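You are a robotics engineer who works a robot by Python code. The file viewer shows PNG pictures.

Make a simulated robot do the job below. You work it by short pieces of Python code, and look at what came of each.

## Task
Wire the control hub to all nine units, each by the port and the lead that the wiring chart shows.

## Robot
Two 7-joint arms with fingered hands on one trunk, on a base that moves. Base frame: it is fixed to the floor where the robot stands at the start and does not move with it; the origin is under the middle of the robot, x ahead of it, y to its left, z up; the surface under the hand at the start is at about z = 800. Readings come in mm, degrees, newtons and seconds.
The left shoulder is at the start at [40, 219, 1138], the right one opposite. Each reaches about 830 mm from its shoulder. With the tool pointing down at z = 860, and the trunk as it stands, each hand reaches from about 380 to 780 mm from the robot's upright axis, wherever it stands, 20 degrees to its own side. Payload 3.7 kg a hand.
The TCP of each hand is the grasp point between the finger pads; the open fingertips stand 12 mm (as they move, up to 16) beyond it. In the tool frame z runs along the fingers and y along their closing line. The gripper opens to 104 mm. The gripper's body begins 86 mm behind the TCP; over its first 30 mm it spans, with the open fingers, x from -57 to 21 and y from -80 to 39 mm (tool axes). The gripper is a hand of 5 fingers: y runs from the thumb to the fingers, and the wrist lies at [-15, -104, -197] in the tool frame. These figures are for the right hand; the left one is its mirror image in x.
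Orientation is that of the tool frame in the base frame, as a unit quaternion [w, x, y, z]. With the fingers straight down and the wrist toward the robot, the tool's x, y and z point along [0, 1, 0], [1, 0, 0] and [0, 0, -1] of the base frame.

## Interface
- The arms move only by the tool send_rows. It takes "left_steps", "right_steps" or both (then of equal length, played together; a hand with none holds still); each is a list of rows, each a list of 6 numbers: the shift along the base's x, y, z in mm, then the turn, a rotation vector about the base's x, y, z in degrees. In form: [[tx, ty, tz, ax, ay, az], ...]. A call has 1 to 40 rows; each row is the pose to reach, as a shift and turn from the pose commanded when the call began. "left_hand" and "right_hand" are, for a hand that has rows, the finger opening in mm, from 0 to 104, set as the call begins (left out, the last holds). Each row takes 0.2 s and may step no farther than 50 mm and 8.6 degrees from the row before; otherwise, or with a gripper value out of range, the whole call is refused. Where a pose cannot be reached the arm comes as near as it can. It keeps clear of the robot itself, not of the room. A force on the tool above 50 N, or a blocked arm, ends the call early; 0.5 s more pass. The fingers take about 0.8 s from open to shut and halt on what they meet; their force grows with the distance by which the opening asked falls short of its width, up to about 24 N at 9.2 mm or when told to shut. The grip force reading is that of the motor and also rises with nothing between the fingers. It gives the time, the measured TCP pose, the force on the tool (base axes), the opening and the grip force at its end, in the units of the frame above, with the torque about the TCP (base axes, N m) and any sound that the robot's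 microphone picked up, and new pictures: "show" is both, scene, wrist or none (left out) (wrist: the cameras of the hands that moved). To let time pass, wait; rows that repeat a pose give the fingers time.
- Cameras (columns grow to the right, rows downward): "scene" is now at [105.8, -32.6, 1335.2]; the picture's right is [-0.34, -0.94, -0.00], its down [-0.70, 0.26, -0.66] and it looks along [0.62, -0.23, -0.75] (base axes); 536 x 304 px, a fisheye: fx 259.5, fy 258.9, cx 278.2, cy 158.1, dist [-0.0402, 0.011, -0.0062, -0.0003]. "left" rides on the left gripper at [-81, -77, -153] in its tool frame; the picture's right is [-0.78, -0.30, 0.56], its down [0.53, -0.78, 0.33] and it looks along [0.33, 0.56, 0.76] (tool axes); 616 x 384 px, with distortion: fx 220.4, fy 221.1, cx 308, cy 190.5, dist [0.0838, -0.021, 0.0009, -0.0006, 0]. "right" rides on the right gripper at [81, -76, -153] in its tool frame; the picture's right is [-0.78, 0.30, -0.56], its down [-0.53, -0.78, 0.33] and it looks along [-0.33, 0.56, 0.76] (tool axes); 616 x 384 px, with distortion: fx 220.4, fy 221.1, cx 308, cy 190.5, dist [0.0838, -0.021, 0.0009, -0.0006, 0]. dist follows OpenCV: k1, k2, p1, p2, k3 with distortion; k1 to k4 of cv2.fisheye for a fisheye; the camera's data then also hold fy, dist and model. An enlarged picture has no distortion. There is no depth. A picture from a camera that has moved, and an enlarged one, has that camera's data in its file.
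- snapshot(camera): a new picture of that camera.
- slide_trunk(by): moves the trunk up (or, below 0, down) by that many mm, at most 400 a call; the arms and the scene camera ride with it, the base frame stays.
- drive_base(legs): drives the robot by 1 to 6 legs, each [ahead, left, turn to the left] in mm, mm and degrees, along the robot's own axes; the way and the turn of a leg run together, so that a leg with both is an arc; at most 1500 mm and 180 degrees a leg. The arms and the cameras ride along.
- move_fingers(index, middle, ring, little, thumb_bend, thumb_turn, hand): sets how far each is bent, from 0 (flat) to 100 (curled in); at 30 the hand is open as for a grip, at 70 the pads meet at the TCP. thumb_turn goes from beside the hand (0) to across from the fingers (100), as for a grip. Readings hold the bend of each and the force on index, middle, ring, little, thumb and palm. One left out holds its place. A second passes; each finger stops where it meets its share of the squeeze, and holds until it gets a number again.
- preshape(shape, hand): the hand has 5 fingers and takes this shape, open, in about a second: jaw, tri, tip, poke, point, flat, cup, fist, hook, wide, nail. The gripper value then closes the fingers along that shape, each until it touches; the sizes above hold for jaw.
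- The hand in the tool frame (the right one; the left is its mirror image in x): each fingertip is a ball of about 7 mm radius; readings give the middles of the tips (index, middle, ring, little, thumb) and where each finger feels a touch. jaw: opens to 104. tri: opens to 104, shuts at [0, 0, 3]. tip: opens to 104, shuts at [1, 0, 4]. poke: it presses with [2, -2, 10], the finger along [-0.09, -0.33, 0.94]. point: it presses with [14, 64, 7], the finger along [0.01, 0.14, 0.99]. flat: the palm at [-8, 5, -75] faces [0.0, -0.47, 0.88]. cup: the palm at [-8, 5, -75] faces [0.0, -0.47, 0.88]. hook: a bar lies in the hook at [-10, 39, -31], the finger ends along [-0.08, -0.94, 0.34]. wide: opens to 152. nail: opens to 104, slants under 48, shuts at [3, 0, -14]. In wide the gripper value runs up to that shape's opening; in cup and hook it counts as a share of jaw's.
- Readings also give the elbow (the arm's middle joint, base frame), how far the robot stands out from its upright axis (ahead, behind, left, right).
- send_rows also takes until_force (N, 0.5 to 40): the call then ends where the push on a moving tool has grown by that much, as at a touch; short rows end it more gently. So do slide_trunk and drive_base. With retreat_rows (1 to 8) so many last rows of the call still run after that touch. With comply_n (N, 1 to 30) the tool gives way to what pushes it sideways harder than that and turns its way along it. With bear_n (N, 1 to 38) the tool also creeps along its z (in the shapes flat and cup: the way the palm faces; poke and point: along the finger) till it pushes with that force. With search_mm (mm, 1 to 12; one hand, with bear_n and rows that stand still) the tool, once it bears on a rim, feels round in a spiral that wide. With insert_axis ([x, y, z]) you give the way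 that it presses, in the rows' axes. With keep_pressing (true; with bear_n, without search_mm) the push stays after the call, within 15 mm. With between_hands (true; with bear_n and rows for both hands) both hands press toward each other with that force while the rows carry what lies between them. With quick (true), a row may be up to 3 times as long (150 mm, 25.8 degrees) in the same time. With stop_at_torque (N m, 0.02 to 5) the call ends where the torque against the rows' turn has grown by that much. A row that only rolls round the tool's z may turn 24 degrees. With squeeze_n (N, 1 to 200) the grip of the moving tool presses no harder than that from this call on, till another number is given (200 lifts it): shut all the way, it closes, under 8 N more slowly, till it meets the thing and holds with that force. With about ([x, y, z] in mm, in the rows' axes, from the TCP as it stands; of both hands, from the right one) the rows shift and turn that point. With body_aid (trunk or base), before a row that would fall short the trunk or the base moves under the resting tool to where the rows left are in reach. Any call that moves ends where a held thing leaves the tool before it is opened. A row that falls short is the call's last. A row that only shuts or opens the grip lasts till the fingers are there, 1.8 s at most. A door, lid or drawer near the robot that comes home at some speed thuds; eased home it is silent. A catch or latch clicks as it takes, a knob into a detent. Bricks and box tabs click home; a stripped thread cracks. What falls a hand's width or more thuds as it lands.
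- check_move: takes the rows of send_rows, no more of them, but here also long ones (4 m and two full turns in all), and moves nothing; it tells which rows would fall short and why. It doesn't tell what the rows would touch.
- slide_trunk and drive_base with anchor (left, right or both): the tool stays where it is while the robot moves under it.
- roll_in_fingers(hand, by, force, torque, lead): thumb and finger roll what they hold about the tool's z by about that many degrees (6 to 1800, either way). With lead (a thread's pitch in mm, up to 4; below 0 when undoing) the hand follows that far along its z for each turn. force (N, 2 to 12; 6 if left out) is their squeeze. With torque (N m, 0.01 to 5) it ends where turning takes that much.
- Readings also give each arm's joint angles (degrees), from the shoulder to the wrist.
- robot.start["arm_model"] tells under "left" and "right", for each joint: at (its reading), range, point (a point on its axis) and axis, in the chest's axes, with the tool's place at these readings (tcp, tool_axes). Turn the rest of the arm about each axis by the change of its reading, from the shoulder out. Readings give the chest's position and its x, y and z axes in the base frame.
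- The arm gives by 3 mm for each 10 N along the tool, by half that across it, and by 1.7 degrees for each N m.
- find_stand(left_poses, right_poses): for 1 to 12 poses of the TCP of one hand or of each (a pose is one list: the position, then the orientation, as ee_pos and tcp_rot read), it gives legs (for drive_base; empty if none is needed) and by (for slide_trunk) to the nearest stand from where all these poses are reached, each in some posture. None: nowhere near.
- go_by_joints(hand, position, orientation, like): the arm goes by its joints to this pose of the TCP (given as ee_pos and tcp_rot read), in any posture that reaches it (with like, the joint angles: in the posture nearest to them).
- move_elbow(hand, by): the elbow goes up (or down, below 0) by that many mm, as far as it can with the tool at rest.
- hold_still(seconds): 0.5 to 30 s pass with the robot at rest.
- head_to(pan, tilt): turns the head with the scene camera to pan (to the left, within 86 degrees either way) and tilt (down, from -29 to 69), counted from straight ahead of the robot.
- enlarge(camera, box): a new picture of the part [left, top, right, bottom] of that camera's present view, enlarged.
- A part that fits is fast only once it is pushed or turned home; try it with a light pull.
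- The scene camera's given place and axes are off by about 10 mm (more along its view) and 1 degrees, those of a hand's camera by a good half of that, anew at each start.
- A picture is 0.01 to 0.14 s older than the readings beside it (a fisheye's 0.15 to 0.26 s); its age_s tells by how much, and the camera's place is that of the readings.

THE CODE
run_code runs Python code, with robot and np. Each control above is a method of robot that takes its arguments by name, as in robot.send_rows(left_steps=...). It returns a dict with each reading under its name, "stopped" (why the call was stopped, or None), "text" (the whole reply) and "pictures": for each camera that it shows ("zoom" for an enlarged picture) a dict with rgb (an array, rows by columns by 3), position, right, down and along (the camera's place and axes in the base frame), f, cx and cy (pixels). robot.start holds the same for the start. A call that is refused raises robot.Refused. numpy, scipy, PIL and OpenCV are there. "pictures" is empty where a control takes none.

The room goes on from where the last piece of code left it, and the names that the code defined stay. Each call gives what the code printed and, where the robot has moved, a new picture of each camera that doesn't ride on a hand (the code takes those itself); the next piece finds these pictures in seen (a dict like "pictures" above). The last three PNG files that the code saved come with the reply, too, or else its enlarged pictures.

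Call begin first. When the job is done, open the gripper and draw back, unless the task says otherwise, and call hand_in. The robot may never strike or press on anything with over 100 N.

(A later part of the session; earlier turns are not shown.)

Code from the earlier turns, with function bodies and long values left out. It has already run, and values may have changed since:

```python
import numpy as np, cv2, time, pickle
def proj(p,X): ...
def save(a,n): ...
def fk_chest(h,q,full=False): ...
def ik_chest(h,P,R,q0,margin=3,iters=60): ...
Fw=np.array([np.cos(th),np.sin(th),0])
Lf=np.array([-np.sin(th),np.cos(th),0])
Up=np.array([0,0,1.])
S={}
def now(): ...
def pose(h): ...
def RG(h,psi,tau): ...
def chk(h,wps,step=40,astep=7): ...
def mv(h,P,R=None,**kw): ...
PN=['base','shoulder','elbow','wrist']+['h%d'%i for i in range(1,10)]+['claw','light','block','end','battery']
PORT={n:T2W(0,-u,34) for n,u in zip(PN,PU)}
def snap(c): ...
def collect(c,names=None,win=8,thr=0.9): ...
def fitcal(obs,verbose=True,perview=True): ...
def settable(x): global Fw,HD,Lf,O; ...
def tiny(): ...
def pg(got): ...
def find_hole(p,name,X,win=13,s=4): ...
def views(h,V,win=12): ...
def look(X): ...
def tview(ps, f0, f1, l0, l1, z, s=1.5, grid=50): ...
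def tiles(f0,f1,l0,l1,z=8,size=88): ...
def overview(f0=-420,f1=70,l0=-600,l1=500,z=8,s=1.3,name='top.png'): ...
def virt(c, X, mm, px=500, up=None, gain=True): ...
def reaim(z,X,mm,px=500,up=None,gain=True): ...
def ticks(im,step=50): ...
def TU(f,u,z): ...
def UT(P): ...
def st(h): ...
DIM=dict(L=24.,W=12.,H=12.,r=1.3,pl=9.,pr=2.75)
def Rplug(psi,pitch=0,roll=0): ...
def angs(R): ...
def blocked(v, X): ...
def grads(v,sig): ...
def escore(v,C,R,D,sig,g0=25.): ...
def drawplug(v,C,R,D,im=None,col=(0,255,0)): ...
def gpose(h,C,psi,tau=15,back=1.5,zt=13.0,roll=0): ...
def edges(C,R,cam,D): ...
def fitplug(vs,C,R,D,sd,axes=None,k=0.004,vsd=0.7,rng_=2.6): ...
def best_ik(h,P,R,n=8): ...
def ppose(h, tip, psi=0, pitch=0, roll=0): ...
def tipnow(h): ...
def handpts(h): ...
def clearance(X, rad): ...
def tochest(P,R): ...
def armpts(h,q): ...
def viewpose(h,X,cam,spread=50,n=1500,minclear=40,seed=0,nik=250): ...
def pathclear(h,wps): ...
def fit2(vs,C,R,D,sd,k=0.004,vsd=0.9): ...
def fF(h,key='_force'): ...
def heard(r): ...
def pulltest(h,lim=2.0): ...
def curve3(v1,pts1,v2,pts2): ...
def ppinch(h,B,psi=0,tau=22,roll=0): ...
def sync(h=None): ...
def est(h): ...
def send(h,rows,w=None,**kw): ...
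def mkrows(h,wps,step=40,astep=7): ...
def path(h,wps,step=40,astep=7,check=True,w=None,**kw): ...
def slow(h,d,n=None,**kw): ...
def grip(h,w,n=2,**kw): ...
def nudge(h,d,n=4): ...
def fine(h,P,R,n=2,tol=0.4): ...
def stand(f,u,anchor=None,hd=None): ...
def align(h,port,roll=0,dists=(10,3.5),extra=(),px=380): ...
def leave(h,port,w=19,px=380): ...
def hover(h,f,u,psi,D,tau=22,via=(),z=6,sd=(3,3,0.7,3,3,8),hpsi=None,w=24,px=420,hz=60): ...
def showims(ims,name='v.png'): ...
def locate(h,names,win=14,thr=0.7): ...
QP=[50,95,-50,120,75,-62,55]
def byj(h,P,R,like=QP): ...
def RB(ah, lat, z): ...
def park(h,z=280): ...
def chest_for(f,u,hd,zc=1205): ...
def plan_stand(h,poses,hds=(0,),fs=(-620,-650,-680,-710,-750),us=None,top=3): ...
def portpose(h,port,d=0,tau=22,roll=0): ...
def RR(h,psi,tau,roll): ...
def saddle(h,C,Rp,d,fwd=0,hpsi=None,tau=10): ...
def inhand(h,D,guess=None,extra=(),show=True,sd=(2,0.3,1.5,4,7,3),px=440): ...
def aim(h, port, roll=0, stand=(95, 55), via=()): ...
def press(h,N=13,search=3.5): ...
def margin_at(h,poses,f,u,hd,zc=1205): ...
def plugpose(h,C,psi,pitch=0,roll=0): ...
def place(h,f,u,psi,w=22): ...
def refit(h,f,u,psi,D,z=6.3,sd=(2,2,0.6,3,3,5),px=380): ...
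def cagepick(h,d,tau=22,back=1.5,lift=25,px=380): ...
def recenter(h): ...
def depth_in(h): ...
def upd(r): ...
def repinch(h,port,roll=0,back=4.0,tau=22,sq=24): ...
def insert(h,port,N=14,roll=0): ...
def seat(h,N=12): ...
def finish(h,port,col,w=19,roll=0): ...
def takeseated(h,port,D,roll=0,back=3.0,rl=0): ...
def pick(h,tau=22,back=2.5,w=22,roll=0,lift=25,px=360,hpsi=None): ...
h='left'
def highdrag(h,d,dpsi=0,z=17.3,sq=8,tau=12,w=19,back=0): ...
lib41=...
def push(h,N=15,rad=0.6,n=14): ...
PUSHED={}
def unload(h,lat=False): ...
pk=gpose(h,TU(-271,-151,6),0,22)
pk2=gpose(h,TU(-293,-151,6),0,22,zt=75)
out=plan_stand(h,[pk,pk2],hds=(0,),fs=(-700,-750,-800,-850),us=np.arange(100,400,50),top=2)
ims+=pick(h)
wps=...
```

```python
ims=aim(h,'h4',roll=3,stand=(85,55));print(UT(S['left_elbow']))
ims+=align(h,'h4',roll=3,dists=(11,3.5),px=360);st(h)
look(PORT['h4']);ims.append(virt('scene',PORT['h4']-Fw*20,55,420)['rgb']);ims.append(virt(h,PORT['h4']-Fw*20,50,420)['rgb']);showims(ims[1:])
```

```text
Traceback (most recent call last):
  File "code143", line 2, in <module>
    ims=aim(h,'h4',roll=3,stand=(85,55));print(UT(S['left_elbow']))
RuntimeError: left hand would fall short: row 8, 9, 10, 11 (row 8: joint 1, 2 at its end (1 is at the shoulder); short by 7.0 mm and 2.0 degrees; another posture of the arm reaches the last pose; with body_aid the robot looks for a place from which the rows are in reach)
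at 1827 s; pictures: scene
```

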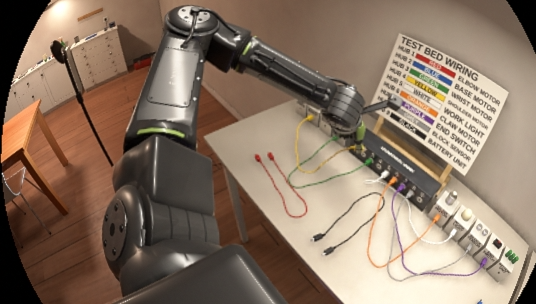

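```python
import re,ast
files=['lib.py']+['lib%d.py'%i for i in range(2,42)]
defs={}
for f in files:
    s=open(f).read()
    try: t=ast.parse(s)
    except Exception as e: print(f,e); continue
    for n in t.body:
        if isinstance(n,ast.FunctionDef):
            defs[n.name]=(f,ast.get_source_segment(s,n))
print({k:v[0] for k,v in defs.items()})
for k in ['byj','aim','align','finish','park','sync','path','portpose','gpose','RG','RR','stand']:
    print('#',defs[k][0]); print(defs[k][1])
```

```text
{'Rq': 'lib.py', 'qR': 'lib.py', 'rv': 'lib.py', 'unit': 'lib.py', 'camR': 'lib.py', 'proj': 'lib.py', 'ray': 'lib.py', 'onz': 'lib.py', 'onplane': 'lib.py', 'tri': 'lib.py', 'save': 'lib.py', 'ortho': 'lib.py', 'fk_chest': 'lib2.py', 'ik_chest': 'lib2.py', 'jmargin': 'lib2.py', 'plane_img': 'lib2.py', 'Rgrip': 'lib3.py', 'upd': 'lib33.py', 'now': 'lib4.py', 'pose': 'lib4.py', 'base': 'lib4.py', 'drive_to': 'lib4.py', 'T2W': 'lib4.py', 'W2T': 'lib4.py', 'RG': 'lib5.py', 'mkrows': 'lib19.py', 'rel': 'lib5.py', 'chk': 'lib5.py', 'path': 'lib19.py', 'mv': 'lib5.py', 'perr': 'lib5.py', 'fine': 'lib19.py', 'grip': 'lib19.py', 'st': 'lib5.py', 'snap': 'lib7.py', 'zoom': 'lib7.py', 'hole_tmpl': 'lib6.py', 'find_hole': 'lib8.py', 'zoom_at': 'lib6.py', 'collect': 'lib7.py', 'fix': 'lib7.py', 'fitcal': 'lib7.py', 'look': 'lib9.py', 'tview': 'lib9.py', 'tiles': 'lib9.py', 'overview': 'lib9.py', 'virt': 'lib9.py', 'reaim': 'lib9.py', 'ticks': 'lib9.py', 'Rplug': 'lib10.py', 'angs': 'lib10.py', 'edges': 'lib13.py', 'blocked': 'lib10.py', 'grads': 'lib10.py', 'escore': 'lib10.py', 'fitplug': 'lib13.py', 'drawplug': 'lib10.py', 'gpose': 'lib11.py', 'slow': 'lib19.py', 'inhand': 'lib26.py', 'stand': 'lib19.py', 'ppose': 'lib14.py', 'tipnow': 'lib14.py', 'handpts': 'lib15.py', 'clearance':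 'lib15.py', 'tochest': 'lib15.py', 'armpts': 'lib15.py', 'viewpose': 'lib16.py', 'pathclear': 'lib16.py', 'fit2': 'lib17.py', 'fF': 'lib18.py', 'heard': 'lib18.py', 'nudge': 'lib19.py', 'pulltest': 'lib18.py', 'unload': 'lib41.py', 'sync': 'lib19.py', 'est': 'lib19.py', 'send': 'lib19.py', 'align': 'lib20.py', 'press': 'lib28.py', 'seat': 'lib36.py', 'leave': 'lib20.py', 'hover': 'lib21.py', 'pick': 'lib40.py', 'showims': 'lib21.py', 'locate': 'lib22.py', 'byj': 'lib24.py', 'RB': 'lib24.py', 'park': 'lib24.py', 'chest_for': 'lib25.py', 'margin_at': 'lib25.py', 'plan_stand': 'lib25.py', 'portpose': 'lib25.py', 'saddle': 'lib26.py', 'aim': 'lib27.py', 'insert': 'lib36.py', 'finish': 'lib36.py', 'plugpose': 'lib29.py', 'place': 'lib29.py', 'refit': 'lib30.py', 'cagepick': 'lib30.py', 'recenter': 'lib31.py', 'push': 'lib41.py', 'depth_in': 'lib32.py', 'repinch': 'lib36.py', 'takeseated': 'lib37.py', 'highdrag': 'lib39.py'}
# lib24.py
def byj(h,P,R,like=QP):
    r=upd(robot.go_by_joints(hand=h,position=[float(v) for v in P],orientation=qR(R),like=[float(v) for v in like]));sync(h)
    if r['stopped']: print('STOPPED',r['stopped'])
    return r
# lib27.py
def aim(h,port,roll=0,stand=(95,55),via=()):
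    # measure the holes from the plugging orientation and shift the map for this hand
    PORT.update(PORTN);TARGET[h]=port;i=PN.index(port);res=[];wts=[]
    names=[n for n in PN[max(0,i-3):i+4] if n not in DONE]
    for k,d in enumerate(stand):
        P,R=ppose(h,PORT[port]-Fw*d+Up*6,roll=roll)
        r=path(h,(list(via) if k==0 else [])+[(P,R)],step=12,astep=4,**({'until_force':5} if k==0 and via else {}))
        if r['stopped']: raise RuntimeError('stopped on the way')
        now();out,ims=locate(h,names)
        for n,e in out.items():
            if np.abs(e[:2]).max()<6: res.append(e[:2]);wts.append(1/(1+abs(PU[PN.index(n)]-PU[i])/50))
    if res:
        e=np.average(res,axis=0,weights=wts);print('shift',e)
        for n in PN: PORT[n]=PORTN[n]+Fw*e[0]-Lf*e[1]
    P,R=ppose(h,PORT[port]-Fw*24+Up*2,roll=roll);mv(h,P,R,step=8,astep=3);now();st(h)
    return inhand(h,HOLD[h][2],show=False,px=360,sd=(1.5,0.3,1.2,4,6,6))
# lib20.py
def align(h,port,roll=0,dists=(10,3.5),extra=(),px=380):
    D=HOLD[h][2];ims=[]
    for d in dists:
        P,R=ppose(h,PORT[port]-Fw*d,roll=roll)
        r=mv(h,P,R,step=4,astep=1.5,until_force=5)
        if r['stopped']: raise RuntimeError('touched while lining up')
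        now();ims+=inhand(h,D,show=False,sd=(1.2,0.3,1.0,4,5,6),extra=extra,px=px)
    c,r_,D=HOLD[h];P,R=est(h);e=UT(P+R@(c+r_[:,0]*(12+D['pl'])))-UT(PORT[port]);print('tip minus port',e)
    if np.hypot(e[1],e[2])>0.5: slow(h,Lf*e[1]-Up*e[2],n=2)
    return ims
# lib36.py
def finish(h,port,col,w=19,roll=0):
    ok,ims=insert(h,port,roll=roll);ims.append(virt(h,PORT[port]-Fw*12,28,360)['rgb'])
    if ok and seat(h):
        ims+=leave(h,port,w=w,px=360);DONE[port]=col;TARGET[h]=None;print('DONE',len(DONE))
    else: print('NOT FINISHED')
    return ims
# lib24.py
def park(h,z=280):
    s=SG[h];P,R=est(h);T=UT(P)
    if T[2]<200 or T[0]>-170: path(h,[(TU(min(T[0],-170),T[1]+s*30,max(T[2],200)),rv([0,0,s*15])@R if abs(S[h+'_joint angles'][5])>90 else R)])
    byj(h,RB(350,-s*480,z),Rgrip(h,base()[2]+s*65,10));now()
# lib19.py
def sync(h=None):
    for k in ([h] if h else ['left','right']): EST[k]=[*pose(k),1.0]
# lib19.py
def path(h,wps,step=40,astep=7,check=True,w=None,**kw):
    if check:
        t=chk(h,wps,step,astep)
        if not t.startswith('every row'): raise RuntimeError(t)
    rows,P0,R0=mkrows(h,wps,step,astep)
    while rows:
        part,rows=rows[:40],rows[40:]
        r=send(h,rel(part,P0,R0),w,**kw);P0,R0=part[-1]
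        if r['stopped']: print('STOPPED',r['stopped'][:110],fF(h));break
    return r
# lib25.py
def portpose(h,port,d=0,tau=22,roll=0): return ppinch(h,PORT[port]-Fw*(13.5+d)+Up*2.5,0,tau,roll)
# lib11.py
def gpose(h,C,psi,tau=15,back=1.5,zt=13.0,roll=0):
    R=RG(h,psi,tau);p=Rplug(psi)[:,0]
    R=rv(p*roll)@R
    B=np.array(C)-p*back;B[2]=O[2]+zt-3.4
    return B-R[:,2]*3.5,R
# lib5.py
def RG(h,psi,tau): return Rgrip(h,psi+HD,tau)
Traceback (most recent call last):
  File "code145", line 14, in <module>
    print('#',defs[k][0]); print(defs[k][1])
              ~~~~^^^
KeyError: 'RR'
at 1827 s; pictures: none, as the robot has not moved
```

```python
for k in ['stand','ppose','insert','push','seat','leave','repinch','unload','press','hover','pick','place','plugpose','highdrag','plan_stand','inhand','locate','depth_in','send','est','chk','mv','slow','nudge','grip','st']:
    print('#',defs[k][0]); print(defs[k][1])
import subprocess
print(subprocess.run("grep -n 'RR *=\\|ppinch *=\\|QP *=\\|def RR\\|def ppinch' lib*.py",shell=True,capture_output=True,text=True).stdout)
print(QP, DIM)
```

```text
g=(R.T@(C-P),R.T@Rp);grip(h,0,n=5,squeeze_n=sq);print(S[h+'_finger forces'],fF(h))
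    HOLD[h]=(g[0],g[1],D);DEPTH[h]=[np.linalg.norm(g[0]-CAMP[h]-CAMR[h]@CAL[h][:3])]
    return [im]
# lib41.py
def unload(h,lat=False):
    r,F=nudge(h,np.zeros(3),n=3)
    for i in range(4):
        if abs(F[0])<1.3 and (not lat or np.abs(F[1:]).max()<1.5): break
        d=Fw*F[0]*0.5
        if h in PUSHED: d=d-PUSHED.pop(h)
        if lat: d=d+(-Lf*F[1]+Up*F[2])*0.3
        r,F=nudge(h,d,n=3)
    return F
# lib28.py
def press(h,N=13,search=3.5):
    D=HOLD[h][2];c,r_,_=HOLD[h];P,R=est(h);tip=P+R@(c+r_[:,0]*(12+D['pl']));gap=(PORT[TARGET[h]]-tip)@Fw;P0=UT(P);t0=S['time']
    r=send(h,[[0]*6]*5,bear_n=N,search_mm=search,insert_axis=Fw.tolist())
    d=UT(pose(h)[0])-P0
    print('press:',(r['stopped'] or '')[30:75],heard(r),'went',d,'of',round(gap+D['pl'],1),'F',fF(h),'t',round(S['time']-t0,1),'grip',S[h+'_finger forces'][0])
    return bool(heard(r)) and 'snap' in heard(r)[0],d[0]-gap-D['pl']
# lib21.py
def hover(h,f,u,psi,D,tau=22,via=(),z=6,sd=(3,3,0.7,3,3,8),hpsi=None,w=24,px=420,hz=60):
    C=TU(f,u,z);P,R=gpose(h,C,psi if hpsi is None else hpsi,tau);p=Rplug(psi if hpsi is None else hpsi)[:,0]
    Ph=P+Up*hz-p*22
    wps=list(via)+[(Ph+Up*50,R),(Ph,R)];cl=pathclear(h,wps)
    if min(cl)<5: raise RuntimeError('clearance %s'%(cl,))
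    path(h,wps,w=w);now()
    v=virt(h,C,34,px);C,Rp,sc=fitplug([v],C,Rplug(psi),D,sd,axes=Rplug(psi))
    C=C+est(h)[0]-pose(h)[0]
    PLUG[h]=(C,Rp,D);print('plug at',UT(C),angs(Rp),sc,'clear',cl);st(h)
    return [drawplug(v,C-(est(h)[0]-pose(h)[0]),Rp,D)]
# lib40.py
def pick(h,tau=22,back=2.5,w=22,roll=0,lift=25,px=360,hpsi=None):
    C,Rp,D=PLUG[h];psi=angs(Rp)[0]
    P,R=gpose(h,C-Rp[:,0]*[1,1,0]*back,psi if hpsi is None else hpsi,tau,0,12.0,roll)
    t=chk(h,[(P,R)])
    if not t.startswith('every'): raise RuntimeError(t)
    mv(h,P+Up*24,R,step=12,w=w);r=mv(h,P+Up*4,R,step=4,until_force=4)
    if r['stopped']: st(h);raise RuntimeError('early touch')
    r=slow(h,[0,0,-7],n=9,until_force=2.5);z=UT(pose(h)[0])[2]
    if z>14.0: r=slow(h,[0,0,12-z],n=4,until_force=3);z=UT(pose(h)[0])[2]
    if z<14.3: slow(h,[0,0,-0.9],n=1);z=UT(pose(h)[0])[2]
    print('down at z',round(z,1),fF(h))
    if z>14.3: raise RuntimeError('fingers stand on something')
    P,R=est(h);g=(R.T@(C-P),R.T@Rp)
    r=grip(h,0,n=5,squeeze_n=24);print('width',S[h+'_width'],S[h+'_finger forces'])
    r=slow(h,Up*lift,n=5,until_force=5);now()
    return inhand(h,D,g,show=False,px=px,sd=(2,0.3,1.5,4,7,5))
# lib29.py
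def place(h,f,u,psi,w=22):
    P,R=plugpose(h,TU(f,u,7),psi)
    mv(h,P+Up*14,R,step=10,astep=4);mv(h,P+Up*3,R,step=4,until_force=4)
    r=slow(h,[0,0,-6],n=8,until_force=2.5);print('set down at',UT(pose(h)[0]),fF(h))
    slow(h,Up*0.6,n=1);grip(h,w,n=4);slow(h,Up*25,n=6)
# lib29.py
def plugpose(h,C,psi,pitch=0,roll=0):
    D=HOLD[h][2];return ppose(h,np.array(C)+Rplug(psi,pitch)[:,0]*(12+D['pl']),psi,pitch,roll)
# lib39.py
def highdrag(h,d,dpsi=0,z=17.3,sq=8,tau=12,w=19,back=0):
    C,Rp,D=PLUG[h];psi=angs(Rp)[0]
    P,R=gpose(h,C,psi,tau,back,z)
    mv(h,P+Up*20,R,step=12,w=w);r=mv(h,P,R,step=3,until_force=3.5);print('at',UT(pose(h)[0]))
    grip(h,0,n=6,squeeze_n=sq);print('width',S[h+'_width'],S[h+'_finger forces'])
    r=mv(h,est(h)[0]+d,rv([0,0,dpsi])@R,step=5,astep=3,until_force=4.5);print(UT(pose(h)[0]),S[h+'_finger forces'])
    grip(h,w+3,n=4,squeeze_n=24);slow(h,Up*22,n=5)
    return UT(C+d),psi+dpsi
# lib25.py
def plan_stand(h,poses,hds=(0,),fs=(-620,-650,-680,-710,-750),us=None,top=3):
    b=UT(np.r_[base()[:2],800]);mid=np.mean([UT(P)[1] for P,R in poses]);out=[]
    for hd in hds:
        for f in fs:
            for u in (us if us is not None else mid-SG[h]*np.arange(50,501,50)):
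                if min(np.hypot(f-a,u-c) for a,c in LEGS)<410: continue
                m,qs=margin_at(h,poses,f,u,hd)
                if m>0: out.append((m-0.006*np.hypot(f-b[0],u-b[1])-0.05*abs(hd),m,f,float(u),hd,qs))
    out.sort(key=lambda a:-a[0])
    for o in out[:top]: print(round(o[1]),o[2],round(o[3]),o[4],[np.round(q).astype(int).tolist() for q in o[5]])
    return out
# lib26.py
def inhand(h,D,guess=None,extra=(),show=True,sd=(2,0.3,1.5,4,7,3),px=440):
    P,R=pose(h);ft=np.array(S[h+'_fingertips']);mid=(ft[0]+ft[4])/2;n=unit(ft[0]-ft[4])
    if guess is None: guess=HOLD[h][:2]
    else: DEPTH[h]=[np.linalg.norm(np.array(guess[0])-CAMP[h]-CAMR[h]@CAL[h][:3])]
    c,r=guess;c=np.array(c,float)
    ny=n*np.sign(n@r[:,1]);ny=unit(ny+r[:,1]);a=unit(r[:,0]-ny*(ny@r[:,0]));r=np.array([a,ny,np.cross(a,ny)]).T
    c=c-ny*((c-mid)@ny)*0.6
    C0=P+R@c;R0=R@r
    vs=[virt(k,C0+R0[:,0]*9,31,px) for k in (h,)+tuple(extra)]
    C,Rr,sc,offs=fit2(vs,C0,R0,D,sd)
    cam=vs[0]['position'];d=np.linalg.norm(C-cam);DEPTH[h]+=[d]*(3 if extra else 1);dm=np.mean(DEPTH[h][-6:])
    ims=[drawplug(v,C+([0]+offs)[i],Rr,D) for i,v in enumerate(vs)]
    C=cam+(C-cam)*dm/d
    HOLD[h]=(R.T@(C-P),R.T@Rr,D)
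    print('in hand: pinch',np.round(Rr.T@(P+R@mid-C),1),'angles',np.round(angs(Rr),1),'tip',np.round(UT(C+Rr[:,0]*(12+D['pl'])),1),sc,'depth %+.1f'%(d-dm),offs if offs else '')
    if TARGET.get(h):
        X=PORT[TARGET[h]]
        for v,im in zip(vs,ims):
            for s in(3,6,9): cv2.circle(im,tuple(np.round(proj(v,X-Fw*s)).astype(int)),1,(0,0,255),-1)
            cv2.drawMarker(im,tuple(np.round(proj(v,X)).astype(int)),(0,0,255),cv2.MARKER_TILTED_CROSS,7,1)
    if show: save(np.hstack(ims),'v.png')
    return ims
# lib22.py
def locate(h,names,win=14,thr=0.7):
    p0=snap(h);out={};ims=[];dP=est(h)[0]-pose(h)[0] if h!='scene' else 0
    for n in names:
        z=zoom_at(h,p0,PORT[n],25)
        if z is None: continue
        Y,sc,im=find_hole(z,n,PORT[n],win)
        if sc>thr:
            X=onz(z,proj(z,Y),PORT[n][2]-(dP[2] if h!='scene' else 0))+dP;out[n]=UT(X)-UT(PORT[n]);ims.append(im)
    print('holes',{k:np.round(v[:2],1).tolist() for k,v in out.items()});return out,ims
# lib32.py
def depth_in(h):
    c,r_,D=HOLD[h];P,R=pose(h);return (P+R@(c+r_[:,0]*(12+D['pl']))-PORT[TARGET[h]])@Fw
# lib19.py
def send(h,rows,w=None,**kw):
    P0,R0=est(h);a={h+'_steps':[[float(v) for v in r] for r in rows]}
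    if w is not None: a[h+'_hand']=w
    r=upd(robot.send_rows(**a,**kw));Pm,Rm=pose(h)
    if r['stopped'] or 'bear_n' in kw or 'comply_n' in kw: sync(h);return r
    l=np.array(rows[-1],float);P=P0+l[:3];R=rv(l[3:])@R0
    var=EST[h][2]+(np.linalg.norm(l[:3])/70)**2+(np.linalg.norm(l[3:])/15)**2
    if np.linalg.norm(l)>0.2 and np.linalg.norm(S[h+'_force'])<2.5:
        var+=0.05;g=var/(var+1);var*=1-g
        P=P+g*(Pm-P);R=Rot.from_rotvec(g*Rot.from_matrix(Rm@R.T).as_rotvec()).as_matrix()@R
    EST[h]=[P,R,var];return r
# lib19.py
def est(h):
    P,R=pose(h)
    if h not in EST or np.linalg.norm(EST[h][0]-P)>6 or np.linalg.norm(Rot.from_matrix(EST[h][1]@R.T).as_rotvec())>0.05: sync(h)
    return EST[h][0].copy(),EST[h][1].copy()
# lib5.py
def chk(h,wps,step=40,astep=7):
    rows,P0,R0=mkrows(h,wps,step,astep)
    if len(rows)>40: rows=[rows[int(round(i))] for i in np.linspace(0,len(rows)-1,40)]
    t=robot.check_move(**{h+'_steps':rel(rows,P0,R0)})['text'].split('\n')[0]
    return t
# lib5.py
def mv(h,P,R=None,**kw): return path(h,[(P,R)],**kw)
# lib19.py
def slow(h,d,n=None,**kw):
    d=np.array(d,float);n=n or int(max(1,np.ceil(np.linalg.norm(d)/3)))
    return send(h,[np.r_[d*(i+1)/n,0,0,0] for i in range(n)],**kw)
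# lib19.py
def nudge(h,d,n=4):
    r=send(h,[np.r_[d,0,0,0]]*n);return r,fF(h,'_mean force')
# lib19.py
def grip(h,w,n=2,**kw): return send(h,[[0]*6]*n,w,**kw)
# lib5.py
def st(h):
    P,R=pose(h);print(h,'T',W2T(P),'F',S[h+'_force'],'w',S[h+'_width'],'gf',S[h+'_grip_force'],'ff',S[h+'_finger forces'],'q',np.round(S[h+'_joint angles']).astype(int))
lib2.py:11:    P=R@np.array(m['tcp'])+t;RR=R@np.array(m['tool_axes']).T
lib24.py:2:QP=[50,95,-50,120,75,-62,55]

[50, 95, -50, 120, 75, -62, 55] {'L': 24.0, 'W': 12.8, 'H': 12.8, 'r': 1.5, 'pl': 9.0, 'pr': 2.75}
at 1827 s; pictures: none, as the robot has not moved
```

```python
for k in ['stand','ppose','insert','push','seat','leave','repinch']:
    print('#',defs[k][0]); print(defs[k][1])
now();st('left');st('right');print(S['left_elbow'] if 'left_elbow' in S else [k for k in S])
```

```text
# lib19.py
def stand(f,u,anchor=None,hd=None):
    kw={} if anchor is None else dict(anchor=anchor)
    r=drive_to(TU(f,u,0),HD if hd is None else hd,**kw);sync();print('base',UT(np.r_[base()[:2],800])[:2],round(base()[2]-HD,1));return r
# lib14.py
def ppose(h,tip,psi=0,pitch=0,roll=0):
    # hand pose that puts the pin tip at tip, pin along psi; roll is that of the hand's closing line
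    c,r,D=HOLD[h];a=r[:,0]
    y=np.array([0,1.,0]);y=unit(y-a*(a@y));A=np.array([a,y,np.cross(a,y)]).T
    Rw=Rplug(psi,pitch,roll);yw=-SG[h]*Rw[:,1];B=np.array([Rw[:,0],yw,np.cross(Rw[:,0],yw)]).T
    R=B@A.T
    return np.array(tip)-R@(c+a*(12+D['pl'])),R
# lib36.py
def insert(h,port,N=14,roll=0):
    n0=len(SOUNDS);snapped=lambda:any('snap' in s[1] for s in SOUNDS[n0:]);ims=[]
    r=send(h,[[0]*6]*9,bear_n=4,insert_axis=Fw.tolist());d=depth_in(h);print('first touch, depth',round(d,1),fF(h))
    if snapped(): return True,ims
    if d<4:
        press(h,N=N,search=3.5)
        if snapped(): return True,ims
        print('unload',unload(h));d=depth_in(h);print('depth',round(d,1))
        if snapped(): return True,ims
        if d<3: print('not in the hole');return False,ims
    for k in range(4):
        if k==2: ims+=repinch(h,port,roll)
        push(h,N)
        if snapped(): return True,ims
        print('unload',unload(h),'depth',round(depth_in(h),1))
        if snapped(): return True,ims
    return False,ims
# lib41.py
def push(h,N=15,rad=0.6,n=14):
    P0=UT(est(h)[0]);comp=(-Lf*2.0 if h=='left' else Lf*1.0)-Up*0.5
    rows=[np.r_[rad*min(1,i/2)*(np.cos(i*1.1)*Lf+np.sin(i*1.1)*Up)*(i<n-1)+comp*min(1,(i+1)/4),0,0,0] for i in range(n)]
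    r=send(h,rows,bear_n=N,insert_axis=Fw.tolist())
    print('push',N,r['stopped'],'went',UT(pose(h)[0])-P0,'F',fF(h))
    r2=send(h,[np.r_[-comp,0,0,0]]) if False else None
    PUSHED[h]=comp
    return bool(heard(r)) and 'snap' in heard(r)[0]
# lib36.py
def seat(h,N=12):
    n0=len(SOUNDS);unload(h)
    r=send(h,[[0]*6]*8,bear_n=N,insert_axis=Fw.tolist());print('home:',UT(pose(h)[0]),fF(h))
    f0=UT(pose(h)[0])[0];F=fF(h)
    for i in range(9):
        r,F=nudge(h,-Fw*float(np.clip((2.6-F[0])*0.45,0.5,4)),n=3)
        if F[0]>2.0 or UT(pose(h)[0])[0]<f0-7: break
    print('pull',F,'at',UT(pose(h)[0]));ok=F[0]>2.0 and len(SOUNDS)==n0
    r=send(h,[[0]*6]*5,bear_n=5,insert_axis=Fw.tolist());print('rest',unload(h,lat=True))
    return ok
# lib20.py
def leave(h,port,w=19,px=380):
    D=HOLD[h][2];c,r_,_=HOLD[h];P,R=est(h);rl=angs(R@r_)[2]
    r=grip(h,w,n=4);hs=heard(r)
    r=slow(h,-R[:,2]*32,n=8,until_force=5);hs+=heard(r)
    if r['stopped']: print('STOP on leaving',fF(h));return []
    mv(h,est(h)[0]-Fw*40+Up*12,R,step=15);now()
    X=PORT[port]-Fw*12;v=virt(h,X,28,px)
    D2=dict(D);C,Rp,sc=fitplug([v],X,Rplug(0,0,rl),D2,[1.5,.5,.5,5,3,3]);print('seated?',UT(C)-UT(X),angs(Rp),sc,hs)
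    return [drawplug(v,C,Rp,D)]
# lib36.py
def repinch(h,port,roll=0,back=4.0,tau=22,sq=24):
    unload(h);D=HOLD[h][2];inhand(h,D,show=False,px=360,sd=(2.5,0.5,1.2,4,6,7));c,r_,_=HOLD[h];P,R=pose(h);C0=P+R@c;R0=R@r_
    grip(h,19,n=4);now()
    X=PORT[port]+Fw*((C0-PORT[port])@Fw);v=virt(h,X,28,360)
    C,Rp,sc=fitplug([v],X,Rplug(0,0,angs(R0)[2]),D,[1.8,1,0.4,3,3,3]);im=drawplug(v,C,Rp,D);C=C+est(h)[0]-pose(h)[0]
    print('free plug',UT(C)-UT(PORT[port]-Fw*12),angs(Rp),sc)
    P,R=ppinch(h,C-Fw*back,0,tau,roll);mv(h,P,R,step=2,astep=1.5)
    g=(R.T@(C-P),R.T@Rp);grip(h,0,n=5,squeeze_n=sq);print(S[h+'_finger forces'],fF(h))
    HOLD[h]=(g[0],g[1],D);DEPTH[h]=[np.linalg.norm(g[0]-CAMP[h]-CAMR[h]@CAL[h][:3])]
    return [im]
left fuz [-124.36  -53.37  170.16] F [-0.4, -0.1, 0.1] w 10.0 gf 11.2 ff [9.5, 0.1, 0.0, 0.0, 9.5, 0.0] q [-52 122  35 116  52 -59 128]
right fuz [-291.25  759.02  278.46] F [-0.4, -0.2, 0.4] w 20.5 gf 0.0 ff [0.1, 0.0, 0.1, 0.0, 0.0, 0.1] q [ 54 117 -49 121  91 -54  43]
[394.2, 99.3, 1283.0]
at 1828 s; pictures: scene
```

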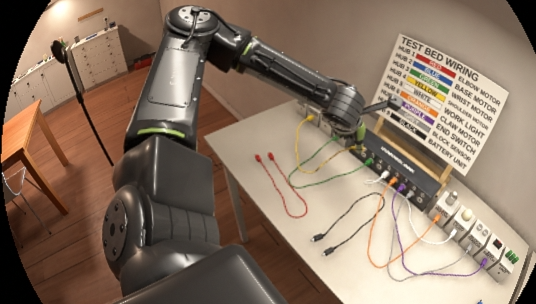

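```python
h='left'
r=upd(robot.move_elbow(hand=h,by=-200));print(r['text'][:300]);sync(h);st(h);print(S['left_elbow'])
P,R=ppose(h,PORT['h4']-Fw*85+Up*6,roll=3);print(chk(h,[(P,R)],12,4))
```

```text
time: 1829.0
left_ee_pos: [703.5, -79.5, 970.7]
left_tcp_rot: [0.158, 0.38, 0.909, -0.066]
left_force: [0.3, 0.6, 0.4]
left_torque: [-0.02, -0.03, 0.0]
left_width: 10.0
left_grip_force: 11.2
left_shape: tip
left_bend: [68.0, 100.0, 100.0, 100.0, 66.0, 100.0]
left_finger forces: [9.5, 0.0, 0.0, 0.0, 
left fuz [-124.83  -54.03  170.36] F [0.3, 0.6, 0.4] w 10.0 gf 11.2 ff [9.5, 0.0, 0.0, 0.0, 9.5, 0.0] q [-68 115  55 116  49 -67 120]
[388.6, 122.0, 1234.9]
left hand would fall short: row 8, 9, 10, 11 (row 8: joint 1, 2 at its end (1 is at the shoulder); short by 7.0 mm and 2.0 degrees; another posture of the arm reaches the last pose; with body_aid the robot looks for a place from which the rows are in reach)
at 1829 s; pictures: scene
```

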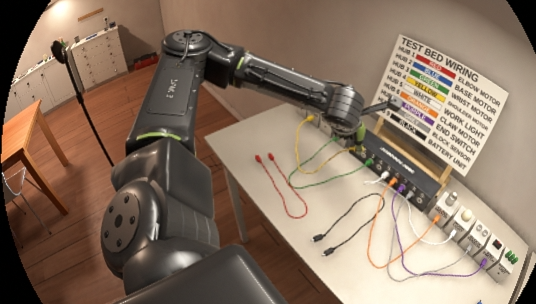

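```python
h='left';q0=np.array(S['left_joint angles']);Cc=np.array(S['chest axes']).T;c0=np.array(S['chest position'])
P0,R0=est(h);teth=TU(-30,-355,36)
def swing(h,q0,q1,teth):
    out=[]
    for t in np.linspace(0,1,11):
        q=q0+(q1-q0)*t;p,r=fk_chest(h,q);X=Cc@p+c0;pts,rad=armpts(h,q);T=np.array([UT(x) for x in pts])
        out.append(np.r_[UT(X),np.linalg.norm(X-teth),(T[:,2]-rad).min(),(T[:,0]+rad).max()])
    return np.array(out)
for tgt in [(-124,-54,170),(-190,-120,200),(-190,-60,220)]:
    P=TU(*tgt);R=RG(h,-30,22)
    for like in ([45,45,-45,105,25,-85,110],QP):
        q1,ok=ik_chest(h,*tochest(P,R),like)
        print(tgt,ok,np.round(q1));print(np.round(swing(h,q0,q1,teth)).astype(int).T)
```

```text
(-124, -54, 170) True [ 46.  57. -42. 116.  31. -96. 106.]
[[-127 -138 -158 -181 -199 -208 -206 -194 -173 -148 -124]
 [ -56 -127 -183 -223 -243 -245 -230 -199 -157 -107  -54]
 [ 171  193  205  205  194  177  159  146  142  150  170]
 [ 343  297  273  262  257  252  249  251  266  297  343]
 [ 154  174  185  185  175  159  142  129  125  133  153]
 [ -97 -114 -136 -160 -172 -176 -173 -162 -146 -127 -100]]
(-124, -54, 170) True [ 53.  60. -52. 116.  34. -93. 110.]
[[-127 -139 -159 -181 -198 -207 -204 -191 -171 -147 -124]
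 [ -56 -126 -182 -220 -240 -240 -224 -192 -151 -103  -54]
 [ 171  192  203  203  192  175  157  145  142  151  170]
 [ 343  298  273  262  257  253  250  254  270  300  343]
 [ 154  174  184  184  174  157  141  128  124  133  153]
 [ -97 -114 -136 -160 -171 -175 -171 -160 -145 -125 -100]]
(-190, -120, 200) True [ 35.  79. -32. 126.  44. -86. 108.]
[[-127 -137 -151 -167 -182 -195 -203 -206 -205 -199 -190]
 [ -56 -101 -139 -168 -188 -198 -198 -189 -172 -148 -120]
 [ 171  191  206  215  218  216  210  204  199  197  200]
 [ 343  316  300  292  290  290  292  295  301  312  328]
 [ 154  173  187  196  199  197  192  187  182  181  183]
 [ -97 -110 -127 -144 -160 -173 -182 -185 -183 -176 -166]]
(-190, -120, 200) True [ 50.  82. -50. 126.  45. -83. 111.]
[[-127 -137 -152 -169 -185 -199 -207 -209 -206 -199 -190]
 [ -56 -103 -143 -174 -194 -204 -202 -191 -172 -148 -120]
 [ 171  192  208  217  219  216  210  203  198  196  200]
 [ 343  315  299  291  289  289  291  294  301  312  328]
 [ 154  174  189  198  200  197  191  185  181  180  183]
 [ -97 -111 -128 -146 -163 -177 -186 -188 -184 -176 -166]]
(-190, -60, 220) True [  44.   66.  -35.  130.   41. -103.  109.]
[[-127 -141 -161 -183 -202 -215 -221 -219 -211 -201 -190]
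 [ -56 -111 -156 -186 -202 -204 -192 -169 -137 -100  -60]
 [ 171  194  210  217  216  210  202  197  197  205  220]
 [ 343  311  295  291  292  296  301  310  326  350  383]
 [ 154  176  191  198  197  192  185  180  180  188  203]
 [ -97 -116 -138 -162 -179 -188 -192 -192 -189 -179 -166]]
(-190, -60, 220) True [ 54.  71. -48. 130.  44. -99. 114.]
[[-127 -141 -161 -183 -202 -214 -219 -217 -209 -200 -190]
 [ -56 -111 -154 -184 -200 -200 -187 -164 -132  -97  -60]
 [ 171  194  210  217  216  209  202  197  198  205  220]
 [ 343  312  296  292  293  297  302  312  328  352  383]
 [ 154  176  191  198  197  191  185  180  180  188  203]
 [ -97 -116 -138 -161 -179 -188 -192 -191 -188 -177 -166]]
at 1829 s; pictures: none, as the robot has not moved
```

```python
h='left'
byj(h,TU(-185,-115,195),RG(h,-30,22),like=[48,80,-48,126,45,-83,111]);now();st(h)
P,R=ppose(h,PORT['h4']-Fw*85+Up*6,roll=3);print(chk(h,[(P,R)],12,4))
ims=inhand(h,DIM,show=False,px=360);showims(ims+[snap(h)['rgb']])
```

```text
left fuz [-185.58 -114.63  194.86] F [0.8, -0.4, -0.5] w 10.1 gf 10.9 ff [8.7, 0.0, 0.0, 0.1, 8.8, 0.1] q [ 49  81 -49 126  45 -84 111]
every row is in reach
in hand: pinch [-1.1 -0.6  1.3] angles [-33.8  -1.3   1.3] tip [-165.  -100.7  190.2] [0.69] depth +0.3
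at 1835 s; pictures: scene, v.png
```

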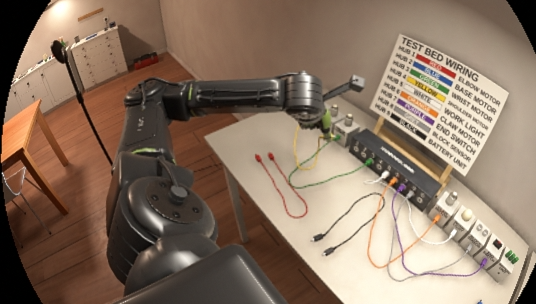

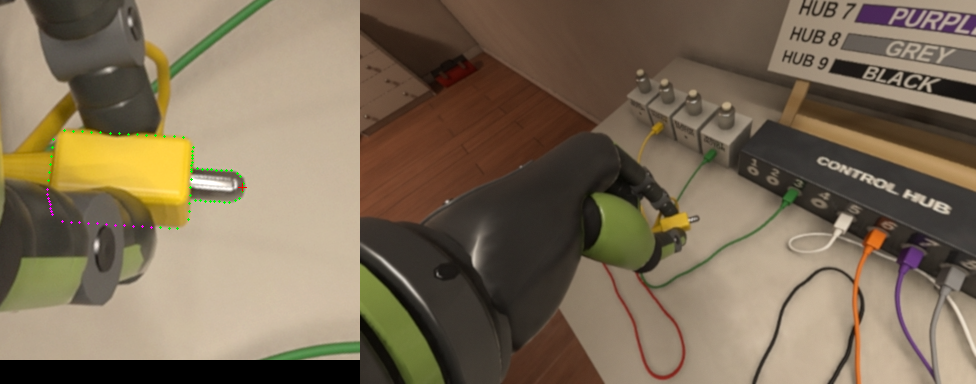

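```python
h='left'
ims=aim(h,'h4',roll=3,stand=(85,55));showims(ims+[snap(h)['rgb']])
```

```text
holes {'h1': [-2.2, 0.2], 'h2': [-2.1, 0.1], 'h4': [-2.0, -0.4]}
holes {'h1': [-1.7, -0.2], 'h2': [-1.6, -0.4], 'h4': [-1.6, -0.9]}
shift [-1.83 -0.4 ]
left fuz [-51.26 -33.16  44.06] F [0.5, 2.0, -0.3] w 10.5 gf 11.3 ff [8.9, 0.0, 0.0, 0.1, 8.9, 0.0] q [  51   31  -59   79   12 -102  135]
in hand: pinch [-2.2  0.6  4.4] angles [2.5 1.2 6.4] tip [-25.8 -33.3  37.8] [0.6] depth +0.2
at 1842 s; pictures: scene, v.png
```

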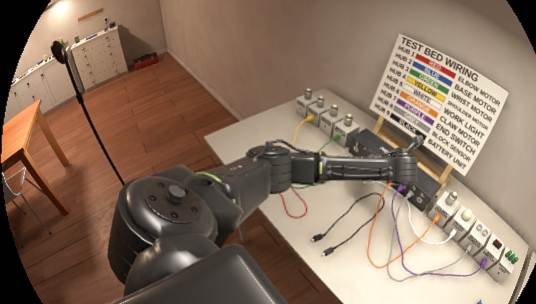

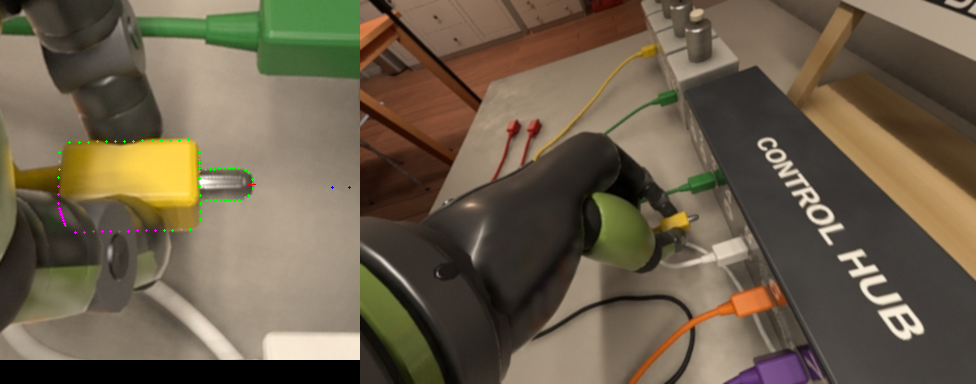

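```python
h='left'
r,F=nudge(h,np.zeros(3),n=4);print(F)
ims=align(h,'h4',roll=3,dists=(11,3.5),px=360);r,F=nudge(h,np.zeros(3),n=4);print(F);st(h);showims(ims+[virt(h,PORT['h4']-Fw*15,50,420)['rgb']])
```

```text
[-0.2  0.  -0. ]
in hand: pinch [-1.1 -0.7  0.8] angles [1.7 1.1 1.9] tip [-14.9 -35.7  39.4] [0.53] depth +0.3 
in hand: pinch [-0.4  0.8  0.2] angles [0.1 0.1 1.6] tip [ -6.2 -32.8  35.7] [0.58] depth +1.6 
tip minus port [-3.67  0.81 -0.05]
[ 0.1 -0.2 -0.2]
left fuz [-31.04 -34.92  38.96] F [0.7, 0.1, -0.5] w 9.5 gf 10.5 ff [8.8, 0.1, 0.0, 0.0, 8.8, 0.0] q [ 54  30 -61  74  14 -98 130]
at 1849 s; pictures: scene, v.png
```

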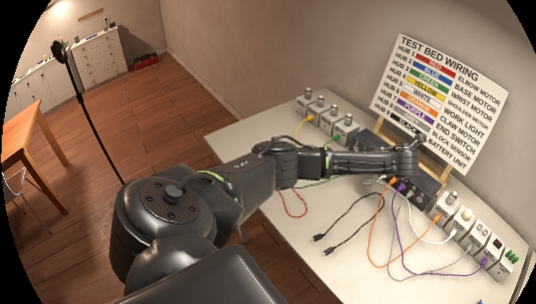

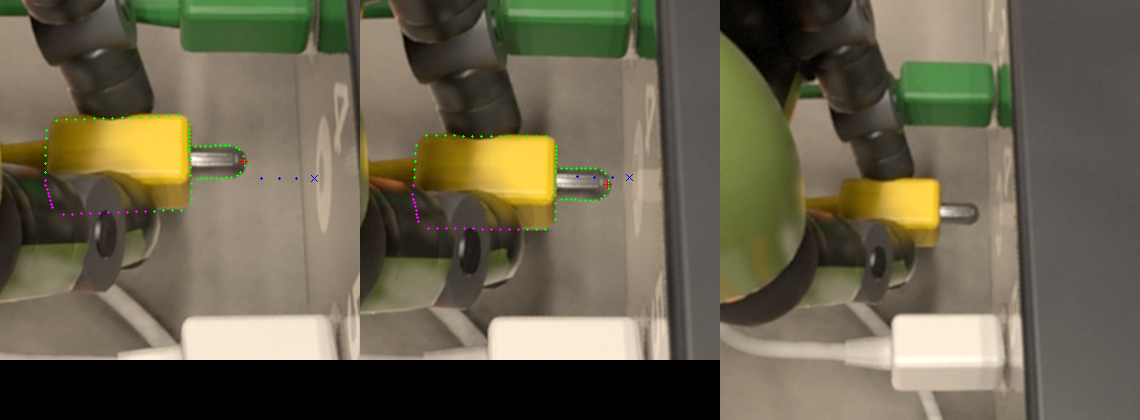

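```python
h='left'
ims=finish(h,'h4','yellow',w=17,roll=3);showims(ims)
```

```text
first touch, depth 3.2 [-2.6 -1.2  1.7]
press:  [] went [5.34 0.18 2.8 ] of 5.8 F [-6.9  1.6  0.5] t 17.4 grip 20.1
unload [-1.2  2.5 -0.6]
depth 7.1
   >> 1873.4 heard: snap
push 14 None went [ 9.96  1.42 -0.4 ] F [-14.3   1.2   1.7]
home: [-12.95 -33.87  40.56] [-10.5   3.2  -0.1]
pull [ 4.2  1.4 -1. ] at [-15.36 -35.95  41.36]
rest [ 0.2  0.1 -0.5]
seated? [ 0.97 -0.17 -0.16] [-3.1   2.83  4.61] [0.4] []
DONE 12
at 1890 s; pictures: scene, v.png
```

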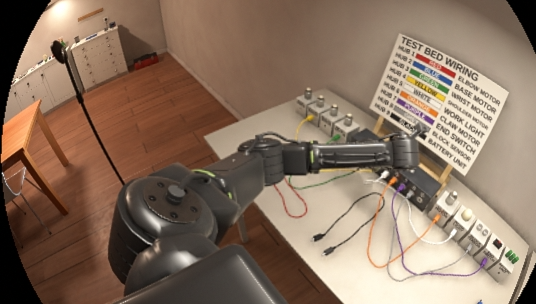

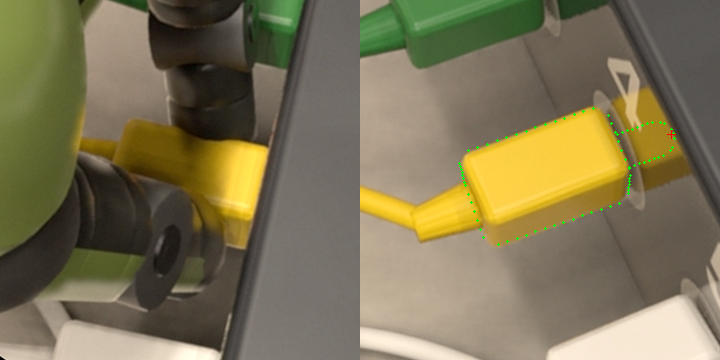

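```python
park('left')
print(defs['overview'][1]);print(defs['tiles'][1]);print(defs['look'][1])
overview(-400,80,-620,540,5,1.3)
```

```text
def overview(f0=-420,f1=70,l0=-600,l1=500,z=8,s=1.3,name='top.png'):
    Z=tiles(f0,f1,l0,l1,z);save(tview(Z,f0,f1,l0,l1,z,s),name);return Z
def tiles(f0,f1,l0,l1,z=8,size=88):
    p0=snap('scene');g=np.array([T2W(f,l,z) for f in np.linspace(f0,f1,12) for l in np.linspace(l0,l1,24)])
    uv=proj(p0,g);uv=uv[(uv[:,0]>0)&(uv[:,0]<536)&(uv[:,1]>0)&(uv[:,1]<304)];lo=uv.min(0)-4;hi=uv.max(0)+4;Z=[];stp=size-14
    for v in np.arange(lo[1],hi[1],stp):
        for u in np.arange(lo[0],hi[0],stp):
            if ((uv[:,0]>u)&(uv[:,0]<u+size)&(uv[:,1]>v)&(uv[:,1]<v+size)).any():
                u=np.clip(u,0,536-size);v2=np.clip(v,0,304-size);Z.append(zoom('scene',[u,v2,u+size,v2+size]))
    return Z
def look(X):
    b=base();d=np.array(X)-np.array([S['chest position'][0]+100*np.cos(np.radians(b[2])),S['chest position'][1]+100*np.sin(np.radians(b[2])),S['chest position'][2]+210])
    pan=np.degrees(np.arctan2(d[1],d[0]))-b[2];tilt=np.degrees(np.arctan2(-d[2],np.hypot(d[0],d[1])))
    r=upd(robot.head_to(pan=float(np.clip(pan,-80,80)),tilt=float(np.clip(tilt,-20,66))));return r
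at 1895 s; pictures: scene, top.png
```

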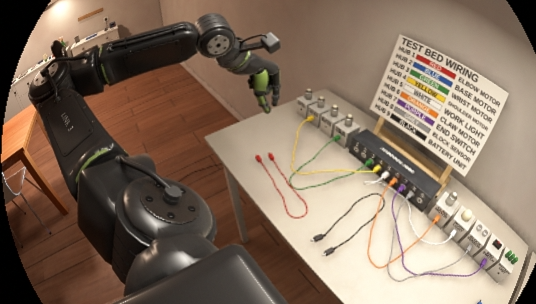

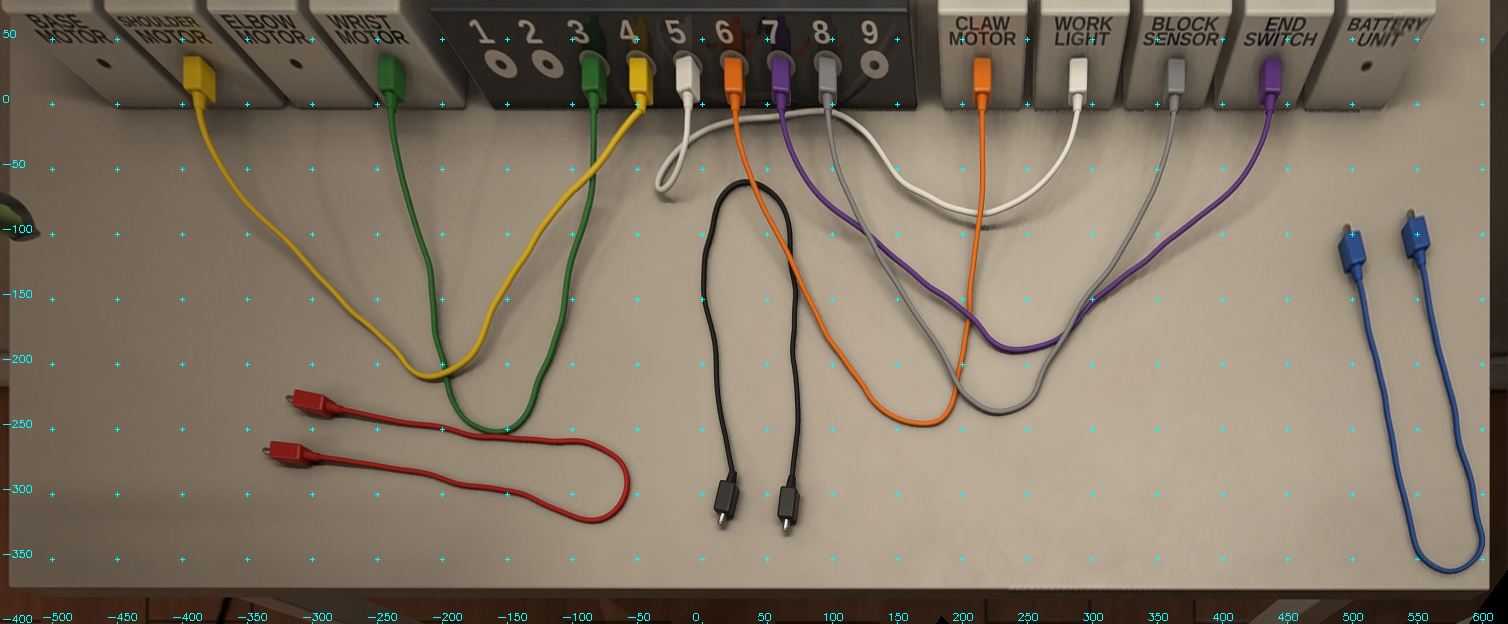

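```python
import time
print(S['chest position'],{k:S[k] for k in S if 'stands' in k or 'extent' in k or 'out' in k})
t=time.time()
redfar=TU(-232,-300,6.3);rednear=TU(-268,-318,6.3)
print('right pick red');o=plan_stand('right',[gpose('right',redfar,82,22),gpose('right',rednear,82,22)],hds=(0,20),fs=(-680,-730,-780),us=np.arange(-550,-100,100))
print('left pick red');o=plan_stand('left',[gpose('left',redfar,82,22),gpose('left',rednear,82,22)],hds=(40,60,80),fs=(-640,-690),us=np.arange(-150,300,100))
print('right h1');o=plan_stand('right',[portpose('right','h1',0),portpose('right','h1',80)],hds=(0,20,35),fs=(-640,-690,-730),us=np.arange(-550,-100,75))
print('right h2');o=plan_stand('right',[portpose('right','h2',0),portpose('right','h2',80)],hds=(0,20,35),fs=(-640,-690,-730),us=np.arange(-550,-100,75))
print(time.time()-t)
```

```text
[155.2, -359.4, 1187.5] {'stands out': [392.0, 328.0, 574.0, 574.0], "right joints allow a turn about the tool's z of": [70.0, -360.0], "left joints allow a turn about the tool's z of": [90.0, -50.0], 'right hand out of reach, approached as far as the arm can': 'row 1', 'left hand out of reach, approached as far as the arm can': 'row 1'}
right pick red
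30 -680 -250 0 [[39, 19, -73, 104, 7, -73, 93], [37, 17, -76, 108, 3, -78, 97]]
30 -730 -250 0 [[43, 17, -71, 94, 12, -67, 89], [41, 16, -74, 99, 8, -72, 93]]
30 -780 -250 0 [[47, 14, -70, 83, 17, -61, 84], [45, 13, -72, 89, 13, -66, 89]]
left pick red
right h1
22 -730 -550 20 [[42, 51, -38, 56, 18, -77, 119], [24, 64, -33, 83, 24, -84, 131]]
21 -730 -475 20 [[44, 45, -40, 61, 15, -85, 124], [29, 56, -36, 87, 19, -94, 134]]
18 -730 -400 35 [[26, 60, -31, 77, 23, -93, 138], [8, 69, -26, 99, 29, -97, 152]]
right h2
24 -730 -475 20 [[43, 48, -39, 60, 16, -82, 122], [26, 60, -35, 85, 22, -89, 133]]
19 -730 -550 20 [[42, 53, -37, 53, 20, -73, 116], [21, 66, -32, 80, 27, -79, 129]]
19 -730 -400 35 [[22, 64, -29, 77, 26, -88, 137], [2, 76, -24, 98, 34, -91, 153]]
1.7032856941223145
at 1895 s; pictures: none, as the robot has not moved
```

```python
for port in ('h2','h1','elbow','base'):
    print(port);o=plan_stand('right',[portpose('right',port,0),portpose('right',port,80)],hds=(35,50,65,80),fs=(-690,-730,-780,-830),us=np.arange(-550,-100,75),top=0)
    o.sort(key=lambda a:-a[1])
    for a in o[:4]: print('  ',round(a[1]),a[2:5],[np.round(q).astype(int).tolist() for q in a[5]])
print(PN)
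```

```text
h2
   24 (-780, -400.0, 35) [[35, 57, -32, 60, 21, -83, 128], [14, 68, -27, 86, 29, -90, 143]]
   21 (-780, -475.0, 35) [[29, 62, -27, 55, 24, -75, 122], [2, 78, -24, 82, 37, -77, 143]]
   20 (-830, -325.0, 50) [[25, 65, -25, 54, 27, -82, 132], [-6, 77, -14, 82, 40, -86, 151]]
   19 (-830, -250.0, 65) [[-12, 83, -18, 62, 55, -74, 150], [-39, 61, 32, 88, 29, -96, 147]]
h1
   23 (-780, -475.0, 35) [[31, 60, -30, 58, 23, -79, 125], [9, 74, -26, 84, 34, -83, 143]]
   20 (-780, -400.0, 35) [[37, 54, -34, 60, 19, -87, 129], [19, 64, -29, 86, 26, -95, 143]]
   20 (-830, -325.0, 50) [[29, 61, -25, 53, 23, -85, 132], [6, 73, -21, 82, 36, -91, 151]]
   18 (-780, -550.0, 35) [[28, 65, -28, 50, 28, -70, 120], [-6, 82, -20, 78, 41, -70, 142]]
elbow
   20 (-780, -550.0, 35) [[37, 54, -34, 60, 19, -87, 129], [19, 64, -29, 86, 26, -95, 142]]
   20 (-830, -475.0, 50) [[29, 61, -25, 53, 23, -85, 132], [5, 73, -21, 81, 36, -91, 151]]
   18 (-730, -550.0, 35) [[26, 60, -31, 77, 23, -92, 137], [8, 69, -26, 99, 29, -97, 152]]
   18 (-830, -400.0, 65) [[-3, 75, -11, 61, 41, -84, 146], [-32, 65, 23, 87, 31, -97, 151]]
base
   18 (-830, -550.0, 65) [[-6, 77, -12, 62, 45, -82, 147], [-34, 63, 26, 87, 30, -97, 149]]
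   17 (-830, -550.0, 50) [[39, 54, -31, 50, 19, -89, 134], [26, 67, -38, 79, 34, -97, 153]]
   12 (-830, -475.0, 80) [[33, 95, -87, 64, 78, -63, 160], [-49, 53, 45, 88, 29, -100, 151]]
   11 (-830, -400.0, 80) [[-16, 69, 12, 59, 35, -92, 147], [-40, 66, 29, 84, 39, -101, 161]]
['base', 'shoulder', 'elbow', 'wrist', 'h1', 'h2', 'h3', 'h4', 'h5', 'h6', 'h7', 'h8', 'h9', 'claw', 'light', 'block', 'end', 'battery']
at 1895 s; pictures: none, as the robot has not moved
```

```python
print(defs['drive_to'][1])
stand(-740,-230)
look(TU(-700,-950,-800));p=snap('scene')
def floorview(p,f0=-1400,f1=0,u0=-1500,u1=0,s=0.5):
    H=int((f1-f0)*s);W=int((u1-u0)*s);ff,uu=np.meshgrid(f1-np.arange(H)/s,u0+np.arange(W)/s,indexing='ij')
    X=TU(0,0,0)+ff[...,None]*Fw-uu[...,None]*Lf;X[...,2]=0
    uv=proj(p,X.reshape(-1,3)).reshape(H,W,2).astype(np.float32)
    im=cv2.remap(p['rgb'],uv[...,0],uv[...,1],cv2.INTER_CUBIC)
    for f in range(f0,f1+1,200):
        cv2.putText(im,str(f),(2,int((f1-f)*s)),0,0.4,(0,255,255),1)
        for u in range(u0,u1+1,250): cv2.drawMarker(im,(int((u-u0)*s),int((f1-f)*s)),(0,255,255),cv2.MARKER_CROSS,5,1)
    for u in range(u0,u1+1,250): cv2.putText(im,str(u),(int((u-u0)*s),H-4),0,0.4,(0,255,255),1)
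    return im
save(floorview(p),'floor.png')
```

```text
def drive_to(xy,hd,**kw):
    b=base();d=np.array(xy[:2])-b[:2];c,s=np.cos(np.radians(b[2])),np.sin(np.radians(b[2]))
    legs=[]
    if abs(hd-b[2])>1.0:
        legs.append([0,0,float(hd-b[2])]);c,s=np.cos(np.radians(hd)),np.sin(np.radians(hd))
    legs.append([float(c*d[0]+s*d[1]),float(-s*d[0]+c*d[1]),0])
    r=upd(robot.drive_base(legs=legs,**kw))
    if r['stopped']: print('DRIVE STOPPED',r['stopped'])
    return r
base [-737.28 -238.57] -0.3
at 1900 s; pictures: scene, floor.png
```

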